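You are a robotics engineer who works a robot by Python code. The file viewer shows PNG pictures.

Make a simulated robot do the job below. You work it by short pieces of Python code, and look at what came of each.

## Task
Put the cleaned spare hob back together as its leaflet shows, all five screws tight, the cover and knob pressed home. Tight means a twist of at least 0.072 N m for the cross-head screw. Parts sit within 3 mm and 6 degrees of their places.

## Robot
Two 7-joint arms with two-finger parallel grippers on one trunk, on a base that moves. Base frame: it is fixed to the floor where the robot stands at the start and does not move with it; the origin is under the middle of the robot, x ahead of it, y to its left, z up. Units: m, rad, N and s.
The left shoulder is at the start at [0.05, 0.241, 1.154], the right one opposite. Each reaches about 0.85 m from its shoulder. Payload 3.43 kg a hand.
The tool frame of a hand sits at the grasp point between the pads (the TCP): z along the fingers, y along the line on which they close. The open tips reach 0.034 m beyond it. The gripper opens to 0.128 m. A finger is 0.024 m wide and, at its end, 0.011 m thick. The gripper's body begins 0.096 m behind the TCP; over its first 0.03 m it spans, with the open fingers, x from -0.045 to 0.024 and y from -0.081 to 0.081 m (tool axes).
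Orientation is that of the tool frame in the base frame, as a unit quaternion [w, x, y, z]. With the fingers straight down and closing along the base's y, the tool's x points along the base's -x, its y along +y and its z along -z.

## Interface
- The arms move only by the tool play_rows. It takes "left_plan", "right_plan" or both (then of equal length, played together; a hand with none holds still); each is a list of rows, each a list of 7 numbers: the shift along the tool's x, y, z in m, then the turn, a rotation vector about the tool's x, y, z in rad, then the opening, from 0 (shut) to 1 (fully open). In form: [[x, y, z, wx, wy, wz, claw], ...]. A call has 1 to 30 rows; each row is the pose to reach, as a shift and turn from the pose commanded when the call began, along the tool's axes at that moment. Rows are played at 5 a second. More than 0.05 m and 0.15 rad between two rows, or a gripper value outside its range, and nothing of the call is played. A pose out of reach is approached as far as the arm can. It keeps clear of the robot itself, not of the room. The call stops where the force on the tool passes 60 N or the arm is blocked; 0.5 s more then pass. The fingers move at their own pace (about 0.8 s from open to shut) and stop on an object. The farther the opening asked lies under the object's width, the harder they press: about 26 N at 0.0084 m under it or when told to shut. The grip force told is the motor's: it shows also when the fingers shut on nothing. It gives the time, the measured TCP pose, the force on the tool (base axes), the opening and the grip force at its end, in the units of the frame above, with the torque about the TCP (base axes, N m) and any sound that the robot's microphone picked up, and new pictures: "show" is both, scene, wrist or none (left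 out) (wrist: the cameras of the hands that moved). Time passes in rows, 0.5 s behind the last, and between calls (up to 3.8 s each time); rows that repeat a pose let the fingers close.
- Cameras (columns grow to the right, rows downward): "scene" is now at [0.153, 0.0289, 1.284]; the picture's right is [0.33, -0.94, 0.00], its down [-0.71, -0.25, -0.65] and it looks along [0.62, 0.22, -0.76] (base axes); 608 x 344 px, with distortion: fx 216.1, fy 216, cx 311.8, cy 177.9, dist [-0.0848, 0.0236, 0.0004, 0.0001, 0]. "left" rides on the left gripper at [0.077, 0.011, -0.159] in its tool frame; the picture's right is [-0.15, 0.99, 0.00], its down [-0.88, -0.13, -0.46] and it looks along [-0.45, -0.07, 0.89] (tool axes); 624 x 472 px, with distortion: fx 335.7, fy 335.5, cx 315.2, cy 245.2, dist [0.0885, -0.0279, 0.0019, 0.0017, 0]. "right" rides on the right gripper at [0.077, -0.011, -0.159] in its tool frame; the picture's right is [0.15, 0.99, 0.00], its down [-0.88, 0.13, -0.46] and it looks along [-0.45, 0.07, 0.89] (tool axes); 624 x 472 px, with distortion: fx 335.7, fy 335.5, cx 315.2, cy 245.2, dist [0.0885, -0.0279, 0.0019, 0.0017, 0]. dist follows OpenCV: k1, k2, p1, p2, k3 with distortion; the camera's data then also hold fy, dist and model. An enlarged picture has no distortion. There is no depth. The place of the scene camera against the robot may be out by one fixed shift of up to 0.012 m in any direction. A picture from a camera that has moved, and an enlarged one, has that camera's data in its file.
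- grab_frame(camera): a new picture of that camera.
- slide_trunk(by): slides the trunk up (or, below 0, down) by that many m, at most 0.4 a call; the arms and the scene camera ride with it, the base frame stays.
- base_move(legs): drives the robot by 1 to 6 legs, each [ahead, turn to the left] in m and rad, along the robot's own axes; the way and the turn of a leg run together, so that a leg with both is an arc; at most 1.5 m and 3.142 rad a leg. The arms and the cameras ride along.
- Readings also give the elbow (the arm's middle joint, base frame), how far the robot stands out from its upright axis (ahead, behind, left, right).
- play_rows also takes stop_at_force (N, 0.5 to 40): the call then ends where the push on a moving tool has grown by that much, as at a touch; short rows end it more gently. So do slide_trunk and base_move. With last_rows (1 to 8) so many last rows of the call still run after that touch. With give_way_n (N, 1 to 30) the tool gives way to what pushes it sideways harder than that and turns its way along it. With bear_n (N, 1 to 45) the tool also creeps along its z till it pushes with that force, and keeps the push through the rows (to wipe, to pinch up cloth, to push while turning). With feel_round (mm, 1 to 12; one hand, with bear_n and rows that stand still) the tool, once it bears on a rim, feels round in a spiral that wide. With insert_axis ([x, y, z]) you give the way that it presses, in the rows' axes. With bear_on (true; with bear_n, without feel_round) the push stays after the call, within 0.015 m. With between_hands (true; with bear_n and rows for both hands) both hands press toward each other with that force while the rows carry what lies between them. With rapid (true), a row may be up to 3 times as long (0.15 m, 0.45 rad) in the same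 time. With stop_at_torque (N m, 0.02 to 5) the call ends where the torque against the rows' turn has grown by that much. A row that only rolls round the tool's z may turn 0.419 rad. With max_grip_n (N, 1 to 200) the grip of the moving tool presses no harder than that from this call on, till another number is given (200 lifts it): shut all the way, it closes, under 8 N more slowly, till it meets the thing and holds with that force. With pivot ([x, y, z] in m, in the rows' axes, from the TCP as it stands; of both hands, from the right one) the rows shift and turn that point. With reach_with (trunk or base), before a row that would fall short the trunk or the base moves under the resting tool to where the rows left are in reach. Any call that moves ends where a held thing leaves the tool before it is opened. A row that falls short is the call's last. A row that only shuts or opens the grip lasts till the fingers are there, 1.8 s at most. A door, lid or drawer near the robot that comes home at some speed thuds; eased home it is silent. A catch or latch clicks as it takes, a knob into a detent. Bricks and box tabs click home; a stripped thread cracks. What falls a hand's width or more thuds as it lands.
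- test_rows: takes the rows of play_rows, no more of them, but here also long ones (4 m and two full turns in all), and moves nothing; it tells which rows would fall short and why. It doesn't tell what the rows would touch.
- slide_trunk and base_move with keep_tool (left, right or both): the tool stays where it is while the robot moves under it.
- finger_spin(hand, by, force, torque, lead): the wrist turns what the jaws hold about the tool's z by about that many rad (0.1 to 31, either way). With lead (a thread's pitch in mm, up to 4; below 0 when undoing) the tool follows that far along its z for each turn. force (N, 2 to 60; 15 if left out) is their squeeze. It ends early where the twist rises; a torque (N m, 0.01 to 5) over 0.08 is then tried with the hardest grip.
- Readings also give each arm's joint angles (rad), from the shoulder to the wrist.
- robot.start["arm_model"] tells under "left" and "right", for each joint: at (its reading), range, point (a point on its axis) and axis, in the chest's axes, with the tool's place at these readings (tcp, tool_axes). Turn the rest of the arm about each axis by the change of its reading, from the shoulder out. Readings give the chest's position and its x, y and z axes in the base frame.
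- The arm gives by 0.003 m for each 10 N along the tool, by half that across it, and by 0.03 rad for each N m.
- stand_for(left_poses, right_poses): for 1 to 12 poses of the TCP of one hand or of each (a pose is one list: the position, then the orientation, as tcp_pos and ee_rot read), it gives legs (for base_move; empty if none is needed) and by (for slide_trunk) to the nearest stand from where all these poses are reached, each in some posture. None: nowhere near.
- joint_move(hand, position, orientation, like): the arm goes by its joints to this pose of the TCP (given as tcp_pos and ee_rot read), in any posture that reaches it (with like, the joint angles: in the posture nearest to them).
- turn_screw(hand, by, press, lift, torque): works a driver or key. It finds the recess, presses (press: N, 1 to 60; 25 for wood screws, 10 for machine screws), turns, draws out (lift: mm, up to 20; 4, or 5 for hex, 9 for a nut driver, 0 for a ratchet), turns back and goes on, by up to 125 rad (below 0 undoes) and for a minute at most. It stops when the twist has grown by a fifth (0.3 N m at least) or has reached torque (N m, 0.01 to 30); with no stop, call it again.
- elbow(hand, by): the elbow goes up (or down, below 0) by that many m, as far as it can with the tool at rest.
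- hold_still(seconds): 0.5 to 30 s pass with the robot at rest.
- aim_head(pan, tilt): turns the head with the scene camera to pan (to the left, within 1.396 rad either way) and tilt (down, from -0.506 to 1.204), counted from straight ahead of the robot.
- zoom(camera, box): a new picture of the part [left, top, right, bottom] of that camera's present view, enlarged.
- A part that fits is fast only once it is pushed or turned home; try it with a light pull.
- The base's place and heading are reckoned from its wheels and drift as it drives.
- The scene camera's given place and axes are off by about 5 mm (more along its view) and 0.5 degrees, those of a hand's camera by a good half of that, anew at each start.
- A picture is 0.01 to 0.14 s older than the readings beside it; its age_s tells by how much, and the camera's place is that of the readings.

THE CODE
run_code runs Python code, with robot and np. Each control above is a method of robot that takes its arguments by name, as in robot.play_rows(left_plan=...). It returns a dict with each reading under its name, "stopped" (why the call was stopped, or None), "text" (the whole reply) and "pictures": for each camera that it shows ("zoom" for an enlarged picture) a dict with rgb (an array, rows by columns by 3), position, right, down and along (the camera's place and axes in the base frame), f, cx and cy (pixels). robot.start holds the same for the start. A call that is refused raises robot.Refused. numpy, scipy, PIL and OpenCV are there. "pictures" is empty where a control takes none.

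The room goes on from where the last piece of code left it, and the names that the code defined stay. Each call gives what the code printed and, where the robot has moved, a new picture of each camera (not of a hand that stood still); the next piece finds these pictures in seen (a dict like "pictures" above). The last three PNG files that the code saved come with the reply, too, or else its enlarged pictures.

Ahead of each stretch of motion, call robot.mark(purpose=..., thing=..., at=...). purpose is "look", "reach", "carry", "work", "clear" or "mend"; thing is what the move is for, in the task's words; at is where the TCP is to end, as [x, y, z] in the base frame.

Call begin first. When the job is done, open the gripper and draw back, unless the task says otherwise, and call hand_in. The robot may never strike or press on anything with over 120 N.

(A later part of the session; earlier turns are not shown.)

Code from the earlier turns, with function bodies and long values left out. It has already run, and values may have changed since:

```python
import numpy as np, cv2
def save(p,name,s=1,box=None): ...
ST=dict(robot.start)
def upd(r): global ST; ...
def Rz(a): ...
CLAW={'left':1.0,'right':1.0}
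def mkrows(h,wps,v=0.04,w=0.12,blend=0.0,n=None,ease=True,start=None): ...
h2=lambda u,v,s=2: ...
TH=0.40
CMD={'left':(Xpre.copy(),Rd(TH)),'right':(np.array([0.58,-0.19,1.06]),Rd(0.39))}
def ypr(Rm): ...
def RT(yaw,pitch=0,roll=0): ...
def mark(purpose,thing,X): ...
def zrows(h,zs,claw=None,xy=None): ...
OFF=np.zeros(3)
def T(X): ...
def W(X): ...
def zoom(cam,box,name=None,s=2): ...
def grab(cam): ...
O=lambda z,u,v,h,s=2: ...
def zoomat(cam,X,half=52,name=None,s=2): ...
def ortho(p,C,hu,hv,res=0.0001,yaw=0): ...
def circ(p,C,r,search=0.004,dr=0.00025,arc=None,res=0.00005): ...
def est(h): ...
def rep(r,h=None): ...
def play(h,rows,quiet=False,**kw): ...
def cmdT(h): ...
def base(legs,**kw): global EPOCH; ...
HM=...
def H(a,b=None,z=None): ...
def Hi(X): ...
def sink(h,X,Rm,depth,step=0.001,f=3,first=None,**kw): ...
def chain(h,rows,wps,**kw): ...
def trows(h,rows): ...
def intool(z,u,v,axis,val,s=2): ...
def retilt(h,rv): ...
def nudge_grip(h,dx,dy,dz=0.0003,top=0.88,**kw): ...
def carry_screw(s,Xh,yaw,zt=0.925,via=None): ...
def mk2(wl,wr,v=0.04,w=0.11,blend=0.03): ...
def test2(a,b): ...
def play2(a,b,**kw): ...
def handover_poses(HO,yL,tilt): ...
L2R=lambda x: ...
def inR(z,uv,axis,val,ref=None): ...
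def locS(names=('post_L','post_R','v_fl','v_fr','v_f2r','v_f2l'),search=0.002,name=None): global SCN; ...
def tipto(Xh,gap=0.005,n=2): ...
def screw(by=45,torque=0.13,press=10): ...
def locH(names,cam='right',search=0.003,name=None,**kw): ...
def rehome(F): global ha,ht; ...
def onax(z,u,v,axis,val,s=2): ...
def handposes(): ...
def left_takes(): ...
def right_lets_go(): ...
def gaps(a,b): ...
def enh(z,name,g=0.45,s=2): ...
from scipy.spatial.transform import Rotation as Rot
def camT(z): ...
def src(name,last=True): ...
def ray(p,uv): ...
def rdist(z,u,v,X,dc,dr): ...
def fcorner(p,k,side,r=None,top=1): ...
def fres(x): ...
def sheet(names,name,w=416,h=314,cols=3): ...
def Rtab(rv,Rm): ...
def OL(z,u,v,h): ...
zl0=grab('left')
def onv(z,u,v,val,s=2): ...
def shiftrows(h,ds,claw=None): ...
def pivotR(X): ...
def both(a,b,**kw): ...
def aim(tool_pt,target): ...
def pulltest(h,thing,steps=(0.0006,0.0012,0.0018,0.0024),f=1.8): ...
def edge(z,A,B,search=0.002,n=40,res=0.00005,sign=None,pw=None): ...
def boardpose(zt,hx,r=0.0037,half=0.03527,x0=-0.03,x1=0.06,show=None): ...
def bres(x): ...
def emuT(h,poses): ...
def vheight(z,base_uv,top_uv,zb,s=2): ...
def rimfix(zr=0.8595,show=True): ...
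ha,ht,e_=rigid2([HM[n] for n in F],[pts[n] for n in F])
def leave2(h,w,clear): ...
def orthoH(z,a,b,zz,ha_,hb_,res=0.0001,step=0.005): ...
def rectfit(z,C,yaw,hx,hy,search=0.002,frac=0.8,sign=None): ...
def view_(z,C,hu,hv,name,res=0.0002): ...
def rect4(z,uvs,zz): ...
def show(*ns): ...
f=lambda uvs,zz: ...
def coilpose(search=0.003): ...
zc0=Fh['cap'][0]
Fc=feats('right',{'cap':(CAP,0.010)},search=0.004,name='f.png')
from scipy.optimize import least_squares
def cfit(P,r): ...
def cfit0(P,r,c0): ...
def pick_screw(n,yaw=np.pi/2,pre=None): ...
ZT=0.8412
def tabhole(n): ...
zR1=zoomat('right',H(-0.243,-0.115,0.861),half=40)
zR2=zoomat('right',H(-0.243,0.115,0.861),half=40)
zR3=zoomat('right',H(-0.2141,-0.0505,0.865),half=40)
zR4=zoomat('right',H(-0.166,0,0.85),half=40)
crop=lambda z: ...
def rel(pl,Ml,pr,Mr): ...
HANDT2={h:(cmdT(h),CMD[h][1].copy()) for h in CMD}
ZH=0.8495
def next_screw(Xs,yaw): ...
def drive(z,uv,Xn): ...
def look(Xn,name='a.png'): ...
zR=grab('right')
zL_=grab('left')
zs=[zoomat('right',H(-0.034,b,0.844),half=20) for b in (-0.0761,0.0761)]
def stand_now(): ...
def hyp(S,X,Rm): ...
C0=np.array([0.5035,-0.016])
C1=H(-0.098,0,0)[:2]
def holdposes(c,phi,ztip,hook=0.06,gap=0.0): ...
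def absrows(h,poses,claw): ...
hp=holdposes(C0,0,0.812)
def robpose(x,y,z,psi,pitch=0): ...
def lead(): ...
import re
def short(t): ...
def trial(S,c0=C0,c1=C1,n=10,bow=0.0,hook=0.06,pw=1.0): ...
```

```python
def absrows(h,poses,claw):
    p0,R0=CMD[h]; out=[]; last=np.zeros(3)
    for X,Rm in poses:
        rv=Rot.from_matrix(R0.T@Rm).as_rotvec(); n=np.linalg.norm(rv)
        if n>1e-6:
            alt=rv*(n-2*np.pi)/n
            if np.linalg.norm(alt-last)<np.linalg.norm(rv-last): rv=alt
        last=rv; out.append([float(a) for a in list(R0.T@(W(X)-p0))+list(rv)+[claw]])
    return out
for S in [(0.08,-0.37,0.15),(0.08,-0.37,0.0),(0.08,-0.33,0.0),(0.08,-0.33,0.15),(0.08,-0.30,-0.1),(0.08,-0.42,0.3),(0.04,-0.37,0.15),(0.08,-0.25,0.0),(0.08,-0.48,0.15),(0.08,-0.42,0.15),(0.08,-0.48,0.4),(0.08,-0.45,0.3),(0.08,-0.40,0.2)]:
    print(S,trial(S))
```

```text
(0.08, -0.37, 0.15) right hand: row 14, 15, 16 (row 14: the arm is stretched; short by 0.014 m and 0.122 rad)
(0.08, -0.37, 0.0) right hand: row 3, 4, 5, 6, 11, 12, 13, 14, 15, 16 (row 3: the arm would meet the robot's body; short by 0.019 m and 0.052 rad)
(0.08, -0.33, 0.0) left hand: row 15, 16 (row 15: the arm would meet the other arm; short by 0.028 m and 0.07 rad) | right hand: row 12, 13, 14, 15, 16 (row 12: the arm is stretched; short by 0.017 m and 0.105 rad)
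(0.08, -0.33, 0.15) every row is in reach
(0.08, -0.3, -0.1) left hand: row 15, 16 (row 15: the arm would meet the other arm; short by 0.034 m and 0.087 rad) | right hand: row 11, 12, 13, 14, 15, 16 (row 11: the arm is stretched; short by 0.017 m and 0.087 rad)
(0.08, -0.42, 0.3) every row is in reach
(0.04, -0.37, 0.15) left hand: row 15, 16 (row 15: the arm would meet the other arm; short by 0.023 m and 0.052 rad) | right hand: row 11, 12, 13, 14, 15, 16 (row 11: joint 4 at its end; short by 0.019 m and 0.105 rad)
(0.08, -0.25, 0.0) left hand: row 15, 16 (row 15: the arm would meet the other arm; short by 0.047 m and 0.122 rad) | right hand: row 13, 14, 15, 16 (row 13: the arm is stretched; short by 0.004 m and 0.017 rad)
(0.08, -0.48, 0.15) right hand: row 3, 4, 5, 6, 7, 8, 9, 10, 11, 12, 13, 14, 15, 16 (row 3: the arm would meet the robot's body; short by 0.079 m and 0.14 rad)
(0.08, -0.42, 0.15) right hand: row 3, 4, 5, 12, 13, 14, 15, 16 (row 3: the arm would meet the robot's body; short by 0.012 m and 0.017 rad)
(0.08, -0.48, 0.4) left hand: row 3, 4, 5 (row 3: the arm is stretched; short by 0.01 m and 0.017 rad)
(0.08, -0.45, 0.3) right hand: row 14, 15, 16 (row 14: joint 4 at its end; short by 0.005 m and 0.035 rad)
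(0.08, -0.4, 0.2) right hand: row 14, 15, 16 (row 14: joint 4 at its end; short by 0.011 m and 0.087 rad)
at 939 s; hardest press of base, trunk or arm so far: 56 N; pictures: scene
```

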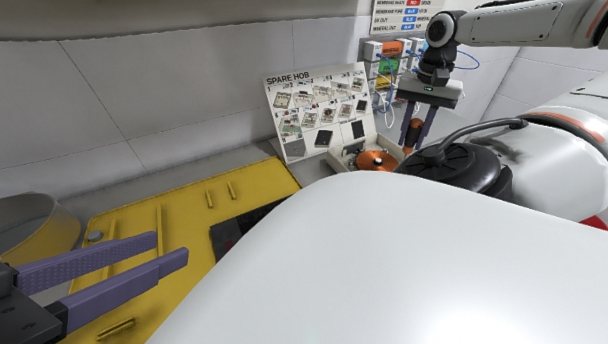

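```python
def brief(t):
    if t.startswith('every'): return 'ok'
    return ';'.join(('L' if 'left' in x[:6] else 'R')+re.search(r'row (\d+)',x).group(1)+('o' if 'other arm' in x else 'b' if 'body' in x else 's' if ('stretch' in x or 'joint 4' in x) else 'j') for x in t.split(' | '))
for u in (0.06,0.09):
  for th in (0.15,0.25,0.35,0.45,0.55):
    print(u,th,[(v,brief(trial((u,v,th)))) for v in (-0.28,-0.32,-0.36,-0.40,-0.44,-0.48)])
```

```text
0.06 0.15 [(-0.28, 'L15o;R14s'), (-0.32, 'L15o;R13s'), (-0.36, 'L16o;R12s'), (-0.4, 'L16o;R11s'), (-0.44, 'R3b'), (-0.48, 'R3b')]
0.06 0.25 [(-0.28, 'L15b'), (-0.32, 'ok'), (-0.36, 'R15s'), (-0.4, 'R13s'), (-0.44, 'R4b'), (-0.48, 'R3b')]
0.06 0.35 [(-0.28, 'L14b'), (-0.32, 'L15b'), (-0.36, 'ok'), (-0.4, 'ok'), (-0.44, 'R14s'), (-0.48, 'L3s;R3b')]
0.06 0.45 [(-0.28, 'L14b'), (-0.32, 'L15b'), (-0.36, 'L15b'), (-0.4, 'ok'), (-0.44, 'L3s'), (-0.48, 'L3s')]
0.06 0.55 [(-0.28, 'L14b'), (-0.32, 'L14b'), (-0.36, 'L15b'), (-0.4, 'L3s'), (-0.44, 'L3s'), (-0.48, 'L3s')]
0.09 0.15 [(-0.28, 'L15b'), (-0.32, 'ok'), (-0.36, 'ok'), (-0.4, 'R14s'), (-0.44, 'R3b'), (-0.48, 'R3b')]
0.09 0.25 [(-0.28, 'L15b'), (-0.32, 'ok'), (-0.36, 'ok'), (-0.4, 'ok'), (-0.44, 'R15s'), (-0.48, 'R3b')]
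0.09 0.35 [(-0.28, 'L15b'), (-0.32, 'L15b'), (-0.36, 'ok'), (-0.4, 'ok'), (-0.44, 'ok'), (-0.48, 'ok')]
0.09 0.45 [(-0.28, 'L14b'), (-0.32, 'L15b'), (-0.36, 'L15b'), (-0.4, 'ok'), (-0.44, 'ok'), (-0.48, 'L3s')]
0.09 0.55 [(-0.28, 'L14b'), (-0.32, 'L14b'), (-0.36, 'L15b'), (-0.4, 'L15b'), (-0.44, 'L3s'), (-0.48, 'L3s')]
at 939 s; hardest press of base, trunk or arm so far: 56 N; pictures: scene
```

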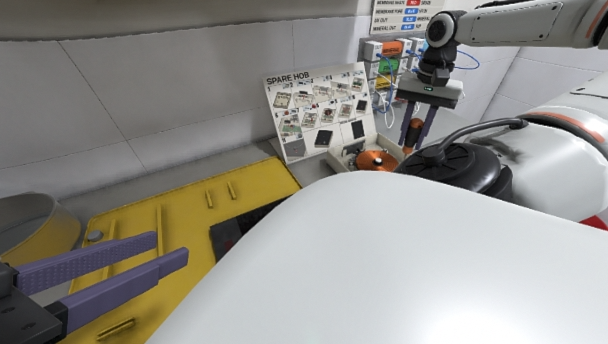

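```python
z0=cmdT('right')[2]; c=cmdT('right')
mark('carry','screwdriver',W(HANDT2['right'][0]))
rows=chain('right',zrows('right',[z0+0.004,z0+0.012]),[([c[0]+0.003,c[1]+0.012,1.045],RT(-0.7)),([0.53,-0.33,1.055],RT(0.1))],v=0.04,blend=0.015)
assert trows('right',rows); r=play('right',rows)
zs=[zoomat('right',H(*HM[n][:2],0.844),half=17) for n in ('post_R','post_front','post_L')]
save(np.hstack([x['rgb'] for x in zs]),'a.png',1)
zt=zoom('right',[270,150,375,230]); save(zt,'b.png',1)
```

```text
13 rows: every row is in reach
right F [ 0.4  0.  -1.3] M [ 0.    0.   -0.02] w 0.0328 g 25.7
  t 941.7 | hardest press of base, trunk or arm so far: 56 N / stops so far: 1
  right at [ 0.53   -0.3294  1.0531] ypr [ 0.097 -0.001 -0.   ] err mm [-0.   0.6 -1.9] mrad [-0.  1. -3.] q [ 1.14  2.34 -1.    1.94  1.94 -1.69  0.21]
at 942 s; hardest press of base, trunk or arm so far: 56 N; pictures: scene, right, a.png, b.png
```

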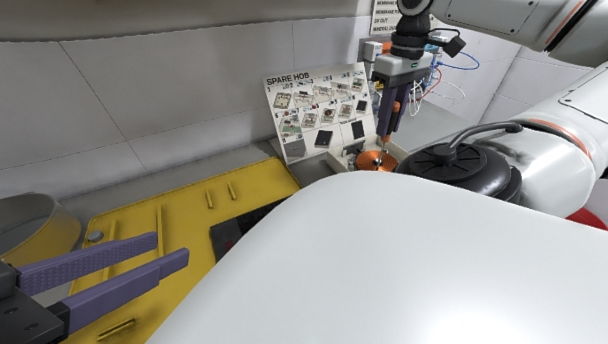

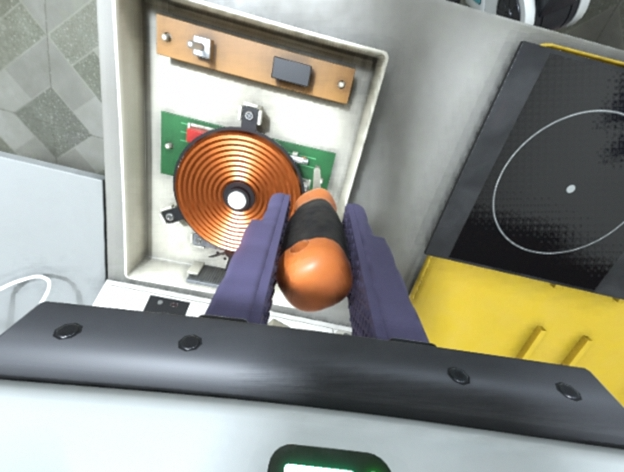

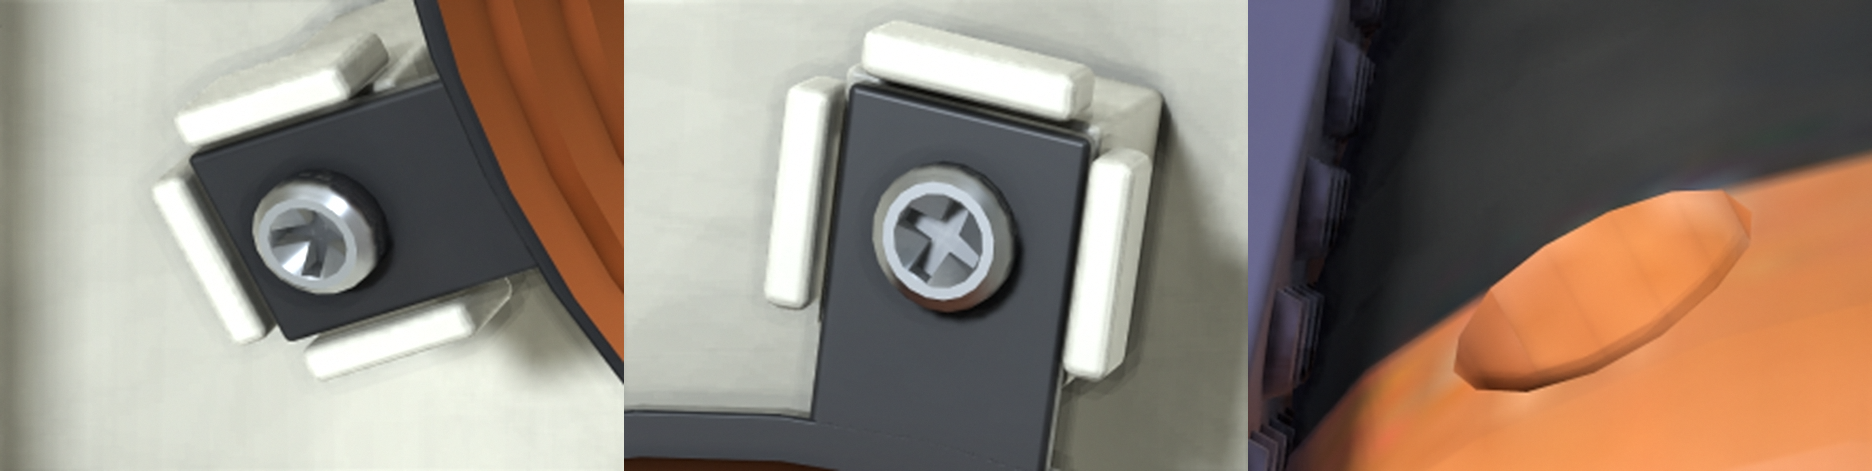

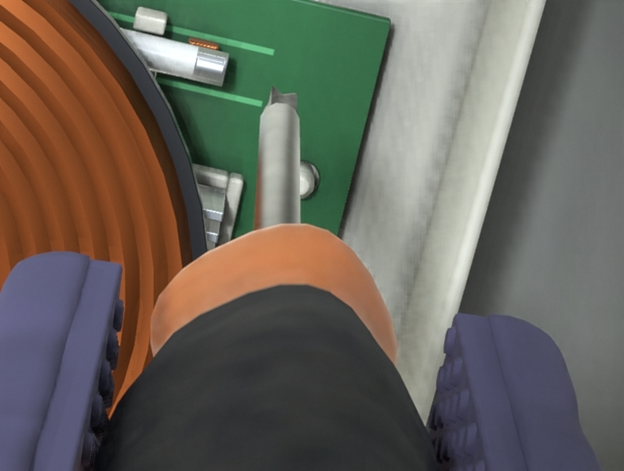

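```python
zr=zs[0]; A=O(zr,190,155,ZT,s=1); B=O(zr,287,343,ZT,s=1); A2=O(zr,442,82,ZT,s=1); B2=O(zr,541,268,ZT,s=1)
d=(A2+B2-A-B); d/=np.linalg.norm(d); print('width',np.linalg.norm(A-B))
zf=zs[1]; Af=O(zf,850-624,83,ZT,s=1); Bf=O(zf,1093-624,138,ZT,s=1); hf=O(zf,938-624,240,ZT+0.0035,s=1); df=Rz(ha)@[1,0,0]
print('front: hole from the end',(hf-(Af+Bf)/2)@df,'aside',(hf-(Af+Bf)/2)@np.cross([0,0,1],df))
for hh in (0.002,0.003,0.004,0.005):
    X=O(zr,307,244,ZT+hh,s=1)-(A+B)/2; print(hh,(X@d*1000).round(2),(X@np.cross([0,0,1],d)*1000).round(2))
XRg2,RRg2=HANDT2['right']; XLg2,RLg2=HANDT2['left']
yR=(Rz(-TH)@RRg2)[:,1]
rows=mkrows('right',[(W([0.54,-0.08,1.05]),Rot.from_matrix([CMD['right'][1],RRg2]).mean([0.4,0.6]).as_matrix(),None),(W(XRg2-0.05*yR),RRg2,None),(W(XRg2),None,None)],v=0.04,blend=0.03,start=CMD['right'])
assert trows('right',rows); r=play('right',rows)
pL,RL_=est('left'); pR,RR_=est('right'); A,d=rel(pL+RL_@[0,0,0.075],RL_,pR,RR_); print(A,d)
```

```text
width 0.01593555178829102
front: hole from the end 0.007897133028294114 aside -0.0005242769696589145
0.002 6.33 -0.53
0.003 6.9 -0.27
0.004 7.46 -0.01
0.005 8.03 0.24
13 rows: every row is in reach
right F [ 0.9  0.1 -1.2] M [-0.02 -0.01  0.  ] w 0.0328 g 25.8
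  t 944.8 | hardest press of base, trunk or arm so far: 56 N / stops so far: 1
  right at [0.4641 0.1151 1.006 ] ypr [ 0.666 -0.005  0.533] err mm [ 1.7  0.3 -0.3] mrad [-2. -1. -7.] q [ 1.06  1.12 -0.75  2.2   1.91 -1.54  0.99]
[-0.66  0.82  7.09] [-0.0026  0.0158  0.9999]
at 945 s; hardest press of base, trunk or arm so far: 56 N; pictures: scene, right
```

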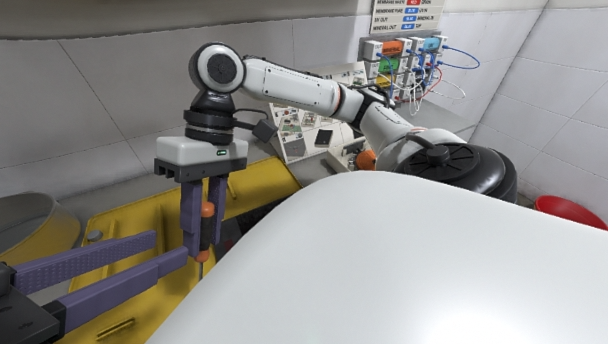

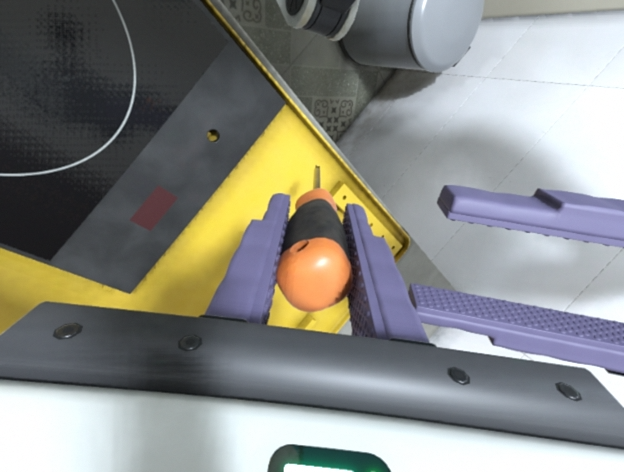

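```python
mark('reach','screwdriver',W(XLg2)); w=CLAW['left']
r=play('left',[[0,0,d,0,0,0,w] for d in (0.012,0.037,0.06,0.072,0.0755)]+[[0,0,0.0755,0,0,0,0.0]],quiet=True); rep(r)
assert ST['left_gripper_width']>0.031 and ST['left_grasp_force']>20
r=right_lets_go()
zl=grab('left'); save(np.hstack([crop(zl0),crop(zl)]),'a.png',1)
def Ltest(X,yaw):
    return short(robot.test_rows(left_plan=absrows('left',[([X[0]-0.02,X[1],0.93],RT(yaw,0.1)),(X,RT(yaw,-0.014))],0.0))['text'])
for X,yaw in [((0.555,0.22,0.84),0),((0.555,0.19,0.84),0),((0.555,0.17,0.84),0),((0.55,0.215,0.84),0.1)]: print(X,yaw,Ltest(X,yaw))
```

```text
left F [ 1.8 -0.2  0.1] M [-0.01 -0.02 -0.01] w 0.0326 g 25.8
right F [-3.1 -1.1 -0.9] M [-0.01  0.02  0.01] w 0.0328 g 26.5
  t 947.2 | hardest press of base, trunk or arm so far: 56 N / stops so far: 1
right F [-0.1  0.   0. ] M [ 0.03 -0.   -0.03] w 0.046 g 0.1
  t 949.1 | hardest press of base, trunk or arm so far: 56 N / stops so far: 1
  right at [0.499  0.0723 1.0963] ypr [ 0.673 -0.004  0.536] err mm [ 2.9 -0.8 -0.4] mrad [ 1. -0. -0.] q [ 1.24  1.15 -0.63  2.02  2.12 -1.79  0.95]
(0.555, 0.22, 0.84) 0 left hand: row 2 (row 2: the arm would meet the robot's body; short by 0.019 m and 0.017 rad)
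(0.555, 0.19, 0.84) 0 left hand: row 2 (row 2: the arm would meet the robot's body; short by 0.05 m and 0.052 rad)
(0.555, 0.17, 0.84) 0 left hand: row 2 (row 2: the arm would meet the robot's body; short by 0.079 m and 0.087 rad)
(0.55, 0.215, 0.84) 0.1 left hand: row 2 (row 2: the arm would meet the robot's body; short by 0.015 m and 0.017 rad)
at 949 s; hardest press of base, trunk or arm so far: 56 N; pictures: scene, right, left, a.png
```

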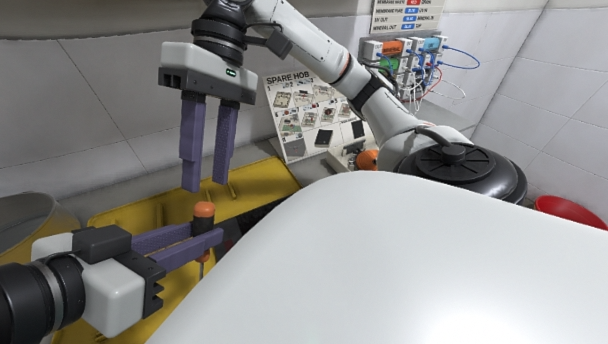

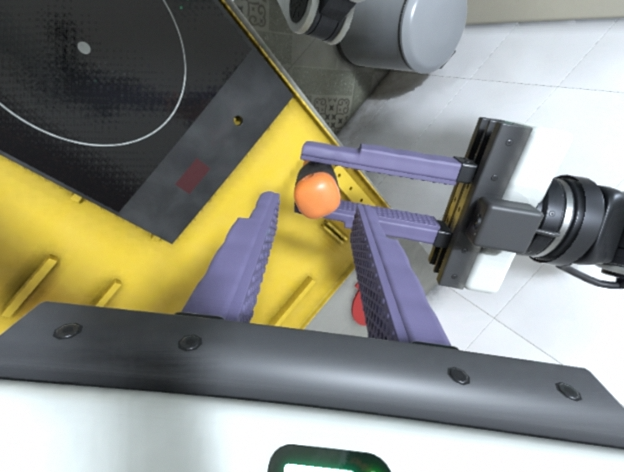

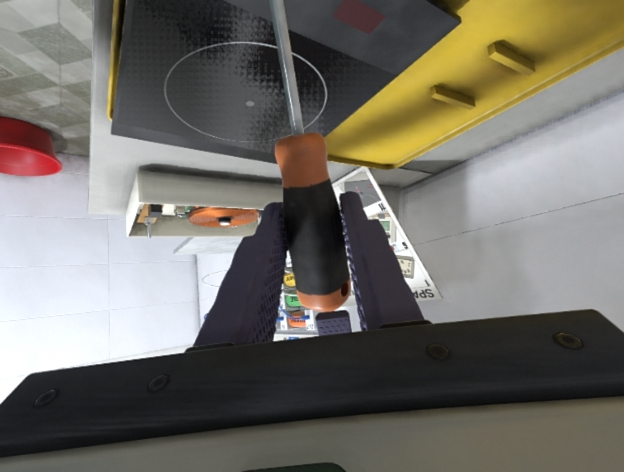

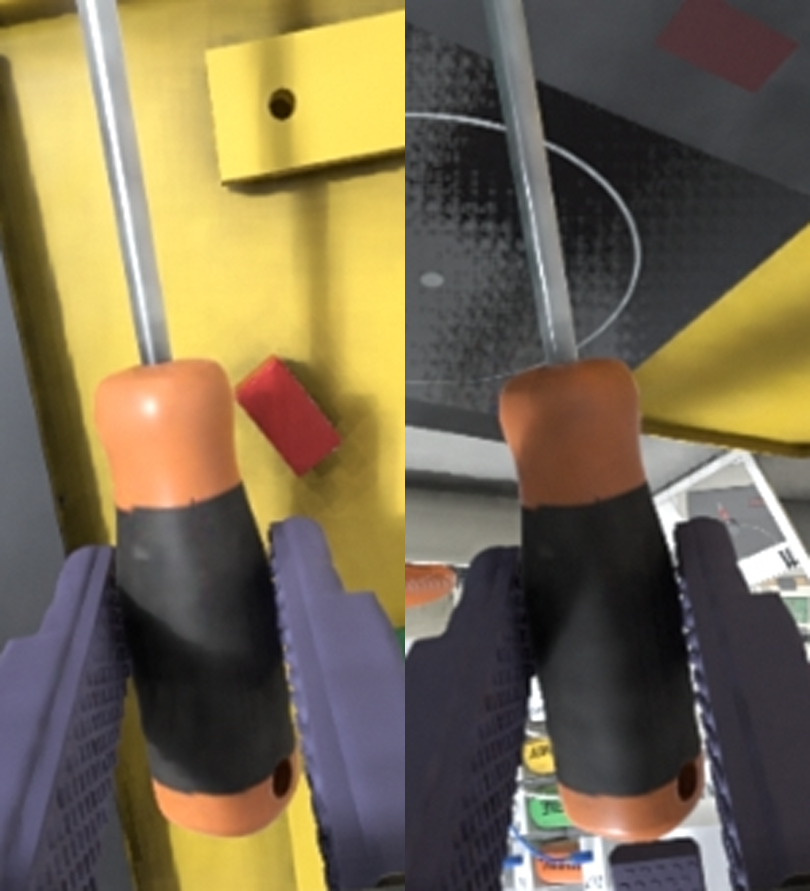

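```python
zR=grab('right'); zS=zoom('scene',[40,170,300,344])
view_(zR,[0.58,0.27,0.81],0.22,0.20,'a.png',res=0.0005)
im=ortho(zc0 if False else Fc['cap'][0],np.array([0.74,0.21,0.81]),0.02,0.02,0.0005) if False else None
view_(zS,[0.60,0.27,0.81],0.24,0.20,'b.png',res=0.0005)
```

```text
at 949 s; hardest press of base, trunk or arm so far: 56 N; pictures: a.png, b.png
```

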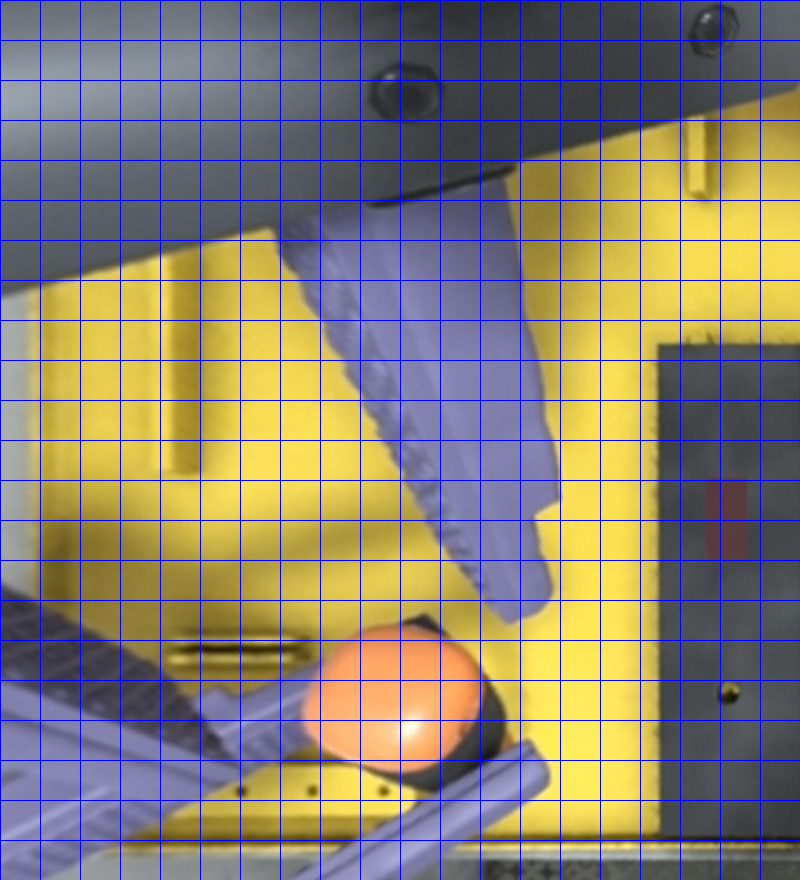

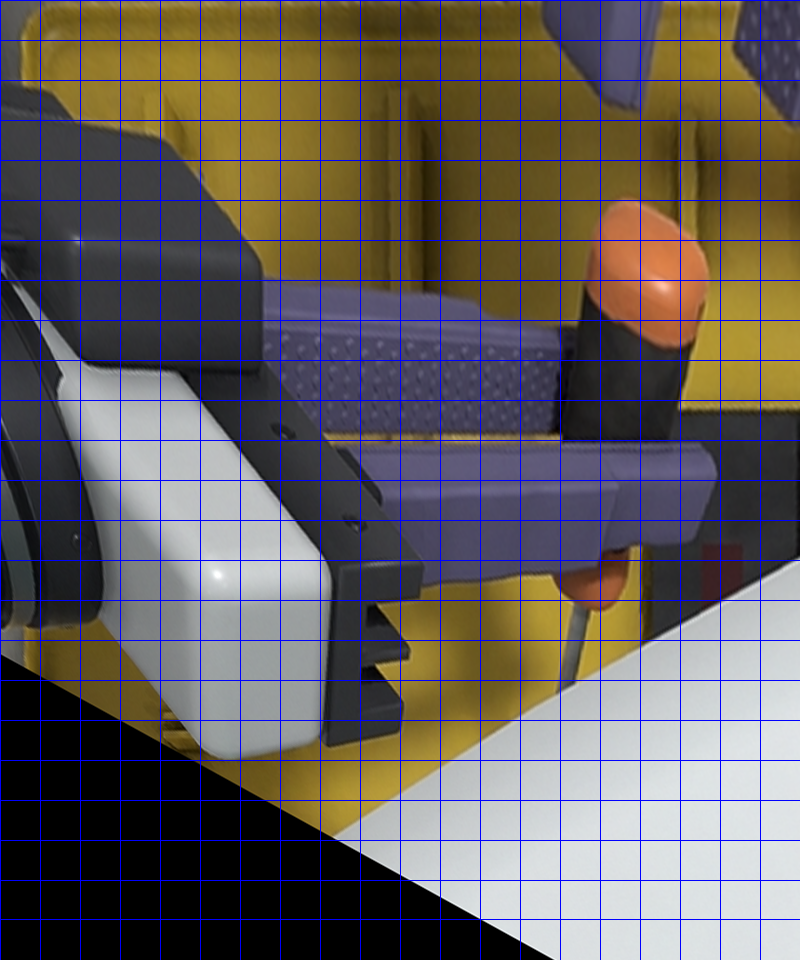

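```python
PK=np.array([0.52,0.245,0.8397])
a,b=mk2([([0.49,0.215,0.955],RT(-1.35,0.3)),(PK+[0,0,0.02],RT(-np.pi/2,-0.014))],[robpose(0.42,-0.35,1.03,0.6)],v=0.035,w=0.11,blend=0.03)
print(gaps(a,b)); assert test2(a,b)
mark('carry','screwdriver',W(PK))
r=play2(a,b)
z=grab('left'); save(z,'a.png',1)
```

```text
[np.float64(0.031), np.float64(0.047), np.float64(0.063), np.float64(0.081), np.float64(0.1), np.float64(0.119), np.float64(0.139), np.float64(0.161), np.float64(0.187), np.float64(0.214), np.float64(0.242), np.float64(0.255)]
12 rows: every row is in reach
left F [ 1.3 -0.1 -0.5] M [-0.08  0.01 -0.03] w 0.0326 g 26.3
right F [ 0.2 -0.6  0.3] M [ 0.01  0.05 -0.01] w 0.046 g 0.1
  t 952.1 | hardest press of base, trunk or arm so far: 56 N / stops so far: 1
  left at [0.5209 0.2437 0.8597] ypr [-1.573 -0.011  0.005] err mm [ 0.9 -1.3 -0. ] mrad [-3. -5. -2.] q [ 1.58 -0.16 -1.8   1.11  1.67 -1.37 -0.91]
  right at [0.6287 0.0123 1.0294] ypr [1.203 0.001 0.004] err mm [ 2.9 -1.8 -0.6] mrad [2. 4. 0.] q [ 1.55  1.15 -1.19  1.83  1.66 -1.92  0.09]
at 952 s; hardest press of base, trunk or arm so far: 56 N; pictures: scene, right, left, a.png
```

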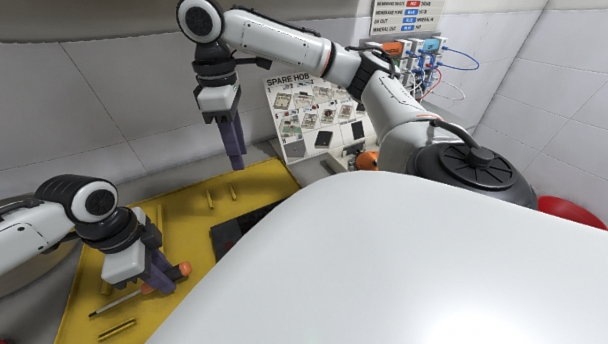

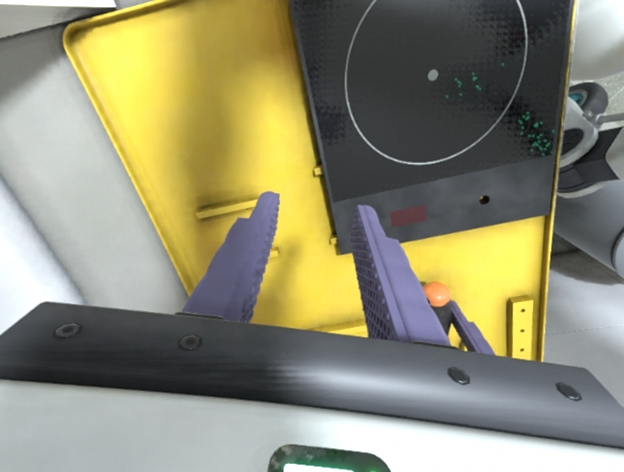

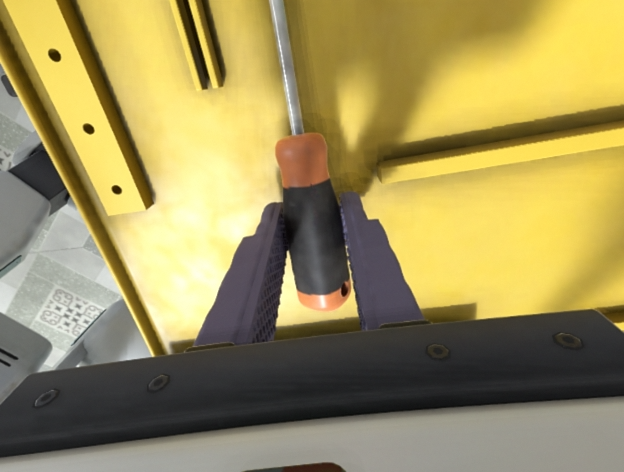

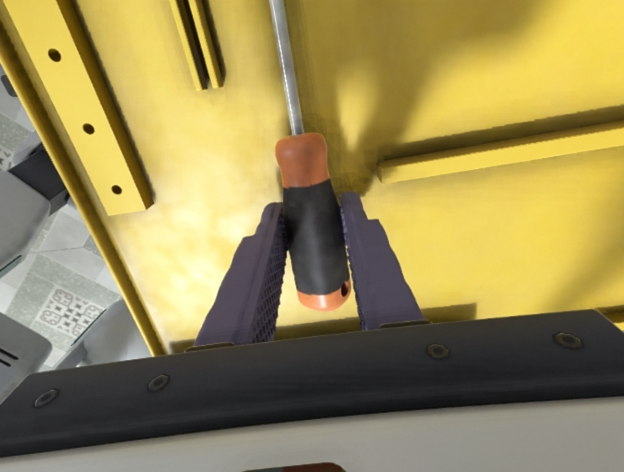

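```python
zCov=grab('right')
r=sink('left',cmdT('left'),None,0.024,f=4,first=[0.004,0.008,0.012,0.015])
zdown=cmdT('left')[2]; assert r['stopped'] and zdown<0.843
mark('clear','screwdriver',W(cmdT('left')+[0,0,0.04]))
r=play('left',leave2('left',0.046,0.04))
z=grab('left'); save(z,'a.png',1)
```

```text
left F [ 0.  -0.7 -0.7] M [0.   0.03 0.05] w 0.0326 g 26.0
  t 955.2 | hardest press of base, trunk or arm so far: 56 N / stops so far: 1 / stopped in row 13 (left hand): the force on the tool changed by as much as was asked; the commanded pose now lies on the row's line, as far along as the tool got
  left at [0.5219 0.2434 0.8399] ypr [-1.569 -0.015  0.006] err mm [ 1.9 -1.6  0. ] mrad [ 1. -6.  1.] q [ 1.54 -0.17 -1.82  1.09  1.64 -1.35 -0.91]
  sank to 0.8399
left F [-0.3  0.8  0.5] M [0. 0. 0.] w 0.0458 g 0.1
  t 956.8 | hardest press of base, trunk or arm so far: 56 N / stops so far: 1
  left at [0.5222 0.2445 0.8806] ypr [-1.569 -0.015  0.007] err mm [ 2.2 -0.5  0.7] mrad [ 1. -7.  2.] q [ 1.6  -0.16 -1.76  1.12  1.67 -1.42 -0.9 ]
at 957 s; hardest press of base, trunk or arm so far: 56 N; pictures: scene, left, a.png
```

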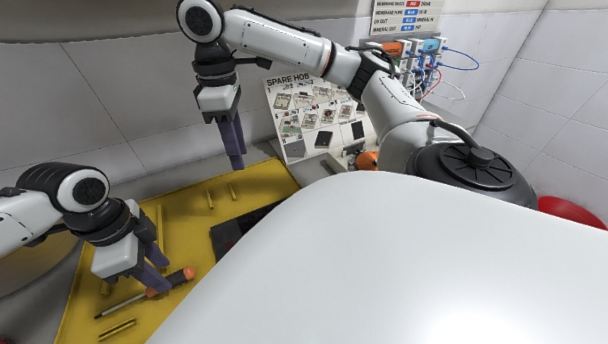

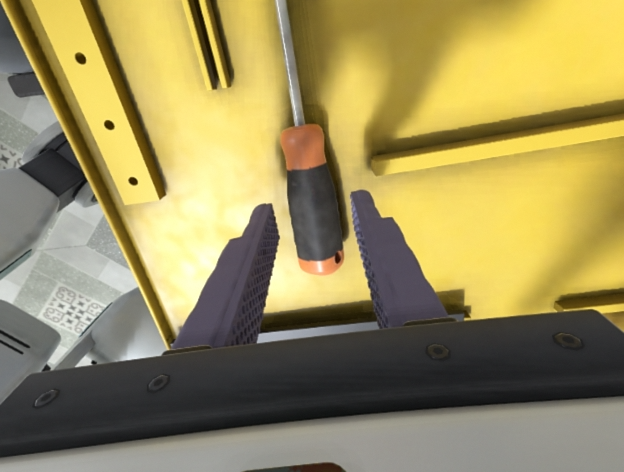

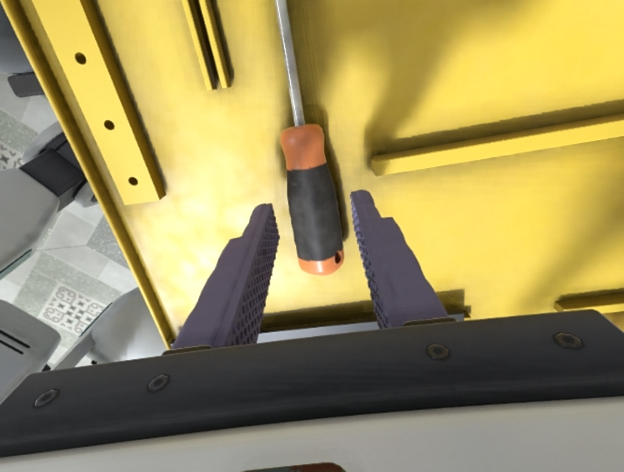

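```python
ZC=0.8203
P0={k:O(zCov,*uv,ZC,s=1) for k,uv in {'farL':(339,254),'nearL':(549,215),'hole':(484,200),'dot':(433,75)}.items()}; print(P0)
zs=[zoomat('right',P0[k],half=26) for k in P0]
save(np.vstack([np.hstack([zs[0]['rgb'],zs[1]['rgb']]),np.hstack([zs[2]['rgb'],zs[3]['rgb']])]),'a.png',1)
```

```text
{'farL': array([0.6269, 0.1373, 0.8203]), 'nearL': array([0.3853, 0.1379, 0.8203]), 'hole': array([0.4547, 0.1035, 0.8203]), 'dot': array([ 0.5034, -0.0362,  0.8203])}
at 957 s; hardest press of base, trunk or arm so far: 56 N; pictures: a.png
```

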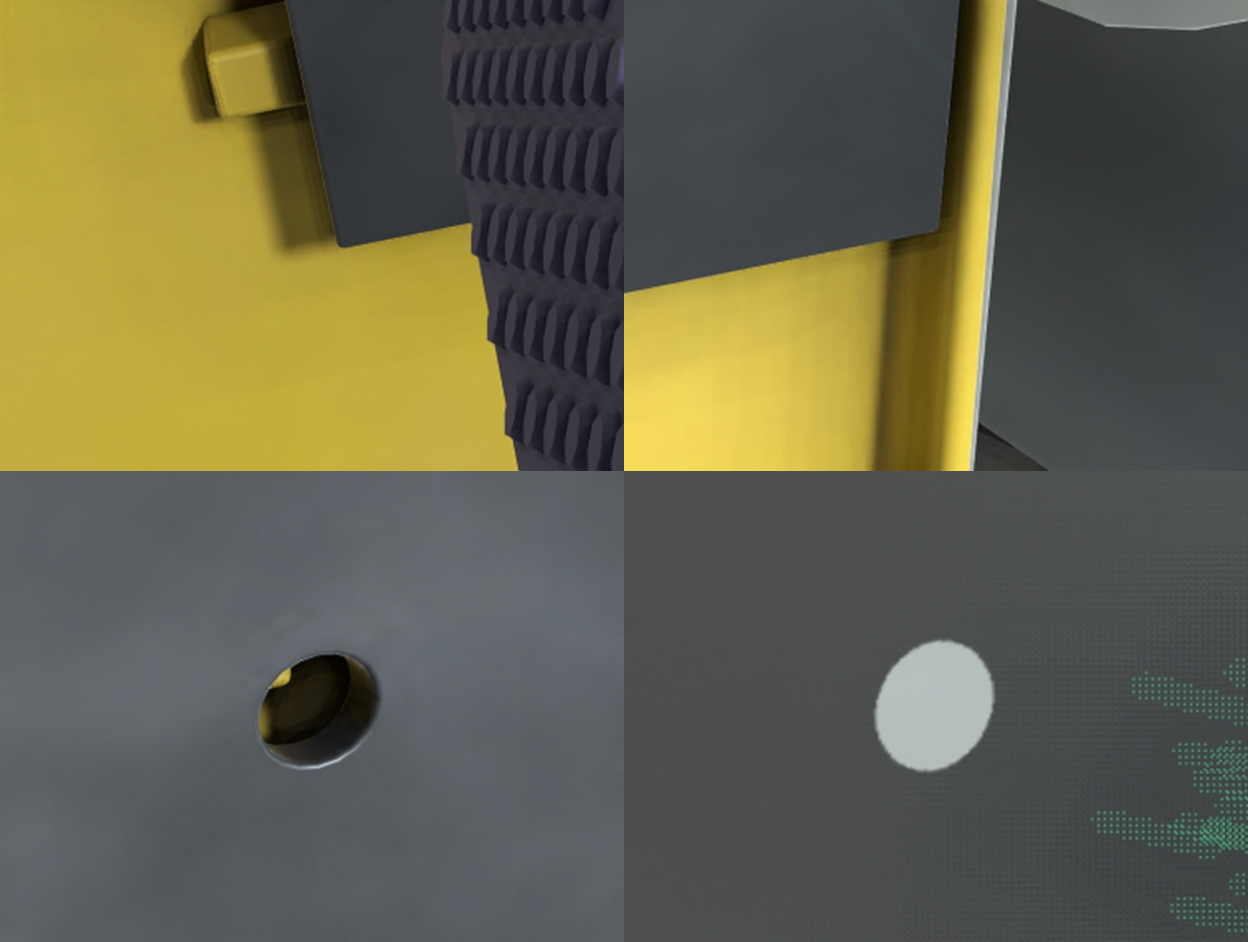

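```python
fl=O(zs[0],340,248,ZC,s=1); nl=O(zs[1],939-624,230,ZC,s=1)
ho,rr,q,im=circ(zs[2],P0['hole'],0.0055,0.002); do,rd,qd,im2=circ(zs[3],P0['dot'],0.006,0.002)
print(fl,nl,np.linalg.norm(fl-nl),'hole',ho,rr,q,'dot',do,rd,qd)
ex=(fl-nl)/np.linalg.norm(fl-nl); ey=np.array([-ex[1],ex[0],0]); mid=(fl+nl)/2
print('hole',(ho-mid)@ex,(ho-mid)@ey,'dot',(do-mid)@ex,(do-mid)@ey,'yaw',np.arctan2(ex[1],ex[0]))
# the base's rim, from the pictures taken over the front screw
print('rim R',[Hi(O(zR1,*uv,0.860,s=1)) for uv in [(365,147),(622,190),(262,235),(287,470)]])
print('rim L',[Hi(O(zR2,*uv,0.860,s=1)) for uv in [(0,95),(320,149),(372,252),(270,470)]])
print('shaft',Hi(O(zR3,292,720-471,0.877,s=1)),'base of shaft',Hi(O(zR3,390,668-471,0.8435,s=1)))
print('screw',Hi(O(zR4,942-624,696-471,ZH,s=1)))
```

```text
[0.6245 0.1394 0.8203] [0.3853 0.1372 0.8203] 0.23918094910534116 hole [0.4543 0.1039 0.8203] 0.005583938613941019 8.558846192924209 dot [ 0.5036 -0.0363  0.8203] 0.004642750546767777 11.731943035083374
hole -0.05086139252785102 -0.03394422583474258 dot -0.0028477899488172104 -0.17453011855783299 yaw 0.009255386474646127
rim R [array([-0.2482, -0.1117,  0.86  ]), array([-0.2483, -0.0963,  0.86  ]), array([-0.2425, -0.1185,  0.86  ]), array([-0.2295, -0.1186,  0.86  ])]
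rim L [array([-0.2481,  0.0913,  0.86  ]), array([-0.2482,  0.1136,  0.86  ]), array([-0.2426,  0.1199,  0.86  ]), array([-0.2281,  0.1196,  0.86  ])]
shaft [-0.2149 -0.0491  0.877 ] base of shaft [-0.2143 -0.0495  0.8435]
screw [-0.1668  0.0004  0.8495]
at 957 s; hardest press of base, trunk or arm so far: 56 N; pictures: none, as the robot has not moved
```

```python
X,Rm=robpose(0.45,0.10,1.02,-1.95)
mark('reach','cover',W(holdposes(C0,0,0.812)['left'][0]))
c=cmdT('left')
rows=mkrows('left',[(W(c+[-0.02,0.025,0.09]),None,None),(W(X),Rm,None)],v=0.04,blend=0.04,start=CMD['left']); assert trows('left',rows); r=play('left',rows)
mark('look','room to turn',W(X))
r=upd(robot.aim_head(pan=1.39,tilt=0.55)); print(ST['stands out'])
z=grab('scene'); save(z,'a.png',2)
```

```text
8 rows: every row is in reach
left F [ 0.6 -0.5  0.6] M [-0.02 -0.02  0.01] w 0.0458 g 0.2
  t 958.8 | hardest press of base, trunk or arm so far: 56 N / stops so far: 1
  left at [0.3962 0.4026 1.0185] ypr [-1.346  0.001  0.003] err mm [ 1.3 -0.5 -1.5] mrad [ 0. -4.  1.] q [ 1.87  0.5  -1.64  1.69  1.84 -1.61 -0.76]
[0.519, 0.28, 0.431, 0.584]
at 961 s; hardest press of base, trunk or arm so far: 56 N; pictures: scene, left, a.png
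```

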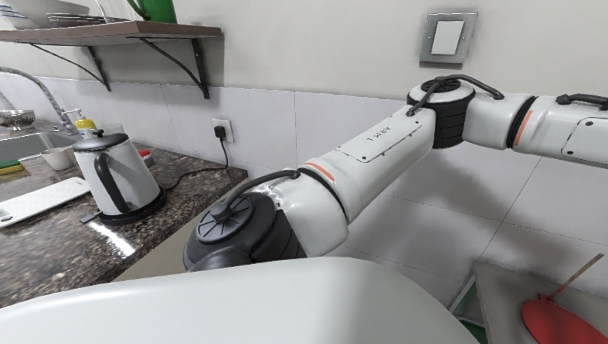

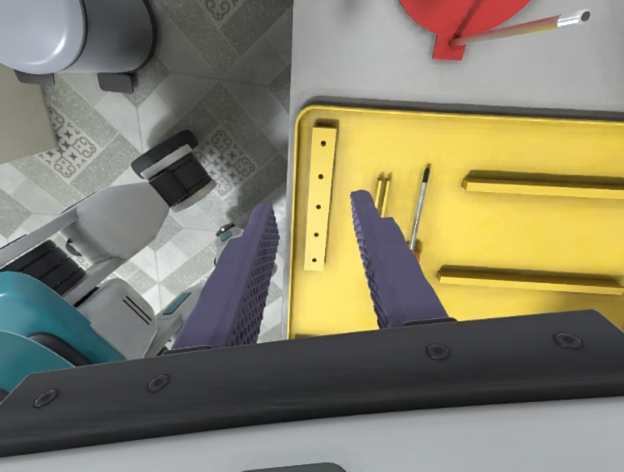

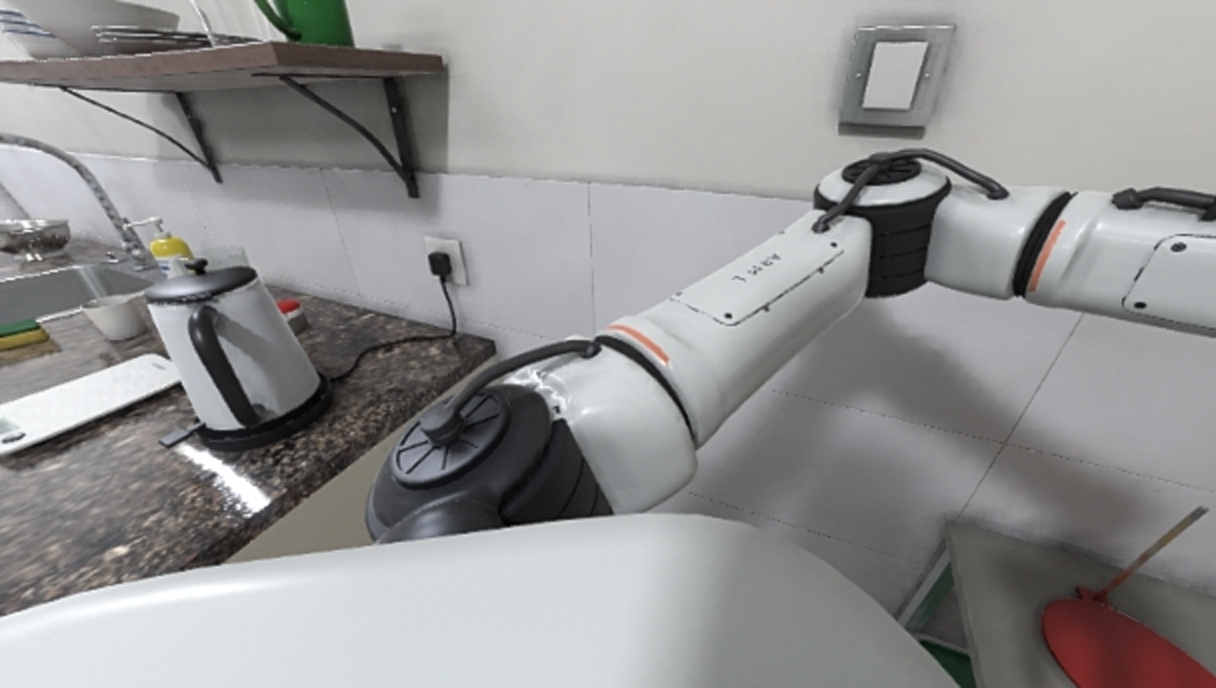

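```python
tc=O(z,950,520,0.803); print('table corner',tc)
def onv(uv,vv): o,d=ray(z,h2(*uv)); return o+d*(vv-o[1])/d[1]
cc=onv((493,343),tc[1]); print('counter corner at the wall',cc,'shelf corner',onv((443,62),tc[1]),'switch',onv((893,75),tc[1]))
print('edge',[O(z,*uv,cc[2]) for uv in [(400,400),(200,540),(0,600)]],'kettle base',O(z,262,415,cc[2]))
kb=O(z,262,415,cc[2]); o,d=ray(z,h2(200,275)); t=((kb-o)[:2]@d[:2])/(d[:2]@d[:2]); print('kettle top',o+t*d)
print('shelf front corner', O(z,280,55,onv((443,62),tc[1])[2]))
zl=grab('left'); print('bin',[O(zl,*uv,0.0,s=1) for uv in [(120,85),(40,80)]],'cabinet foot',[O(zl,*uv,0.0,s=1) for uv in [(55,148),(40,85),(0,163)]],'wheel',[O(zl,*uv,0.05,s=1) for uv in [(135,160),(190,135),(210,180)]])
print([ (k,ST[k]) for k in ST if 'elbow' in k], T(ST['left_elbow']) if 'left_elbow' in ST else None)
```

```text
table corner [0.3836 0.7342 0.803 ]
counter corner at the wall [-0.4028  0.7342  0.9187] shelf corner [-0.4082  0.7342  1.3687] switch [0.1503 0.7342 1.3441]
edge [array([-0.4243,  0.5315,  0.9187]), array([-0.4285,  0.2527,  0.9187]), array([-0.5248,  0.1457,  0.9187])] kettle base [-0.5931  0.4138  0.9187]
kettle top [-0.5888  0.4265  1.1388]
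shelf front corner [-0.442   0.5313  1.3687]
bin [array([-0.2036,  0.3869,  0.    ]), array([-0.4352,  0.3782,  0.    ])] cabinet foot [array([-0.4498,  0.1765,  0.    ]), array([-0.4395,  0.3642,  0.    ]), array([-0.6389,  0.1107,  0.    ])] wheel [array([-0.1763,  0.1726,  0.05  ]), array([0.008, 0.267, 0.05 ]), array([0.0591, 0.1252, 0.05  ])]
[('left_elbow', [-0.1001, 0.5599, 1.2378]), ('right_elbow', [0.5883, -0.0153, 1.1577])] [0.1335 0.5544 1.2378]
at 961 s; hardest press of base, trunk or arm so far: 56 N; pictures: none, as the robot has not moved
```

```python
print(robot.start['stands out'])
def sim(S,legs):
    x,y,t=S
    for d,a in legs:
        if abs(a)<1e-9: x+=d*np.cos(t); y+=d*np.sin(t)
        else: x+=d/a*(np.sin(t+a)-np.sin(t)); y+=-d/a*(np.cos(t+a)-np.cos(t)); t+=a
    return np.array([x,y,t])
S0=stand_now(); SC=np.array([0.083,-0.41,0.38])
def legs_(x): return [[-0.03,1.50-S0[2]],[x[0],0],[x[1],SC[2]-1.50]]
x=least_squares(lambda x:sim(S0,legs_(x))[:2]-SC[:2],[-0.5,0.08]).x; legs=[[float(a) for a in l] for l in legs_(x)]; print(S0,legs,[sim(S0,legs[:k]) for k in (1,2,3)])
mark('reach','cover',W(holdposes(C0,0,0.812)['left'][0]))
r=upd(robot.aim_head(pan=0.0,tilt=0.85))
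r=base(legs)
z=grab('scene'); save(z,'a.png',2)
```

```text
[0.439, 0.28, 0.557, 0.313]
[0.0818 0.0643 0.6025] [[-0.03, 0.8974714898099203], [-0.5223832665831005, 0.0], [0.09397087574240086, -1.12]] [array([0.0674, 0.0391, 1.5   ]), array([ 0.0304, -0.482 ,  1.5   ]), array([ 0.083, -0.41 ,  0.38 ])]
left F [-0.1  0.4 -0.2] M [-0.02 -0.02  0.02] w 0.0458 g 0.1
right F [-0.1 -0.5  0.2] M [-0.05  0.06 -0.01] w 0.046 g 0.2
  t 971.8 | hardest press of base, trunk or arm so far: 56 N / stops so far: 1
stand [ 0.0849 -0.4153  0.    ] 0.3725285101900797 [0.2464, -0.3458, 1.1545]
  right at [ 0.6057 -0.5896  1.0306] ypr [0.972 0.001 0.004] err mm [0. 0. 0.] mrad [ 3.  3. -0.] q [ 1.55  1.15 -1.19  1.83  1.66 -1.93  0.09]
at 972 s; hardest press of base, trunk or arm so far: 56 N; pictures: scene, right, left, a.png
```

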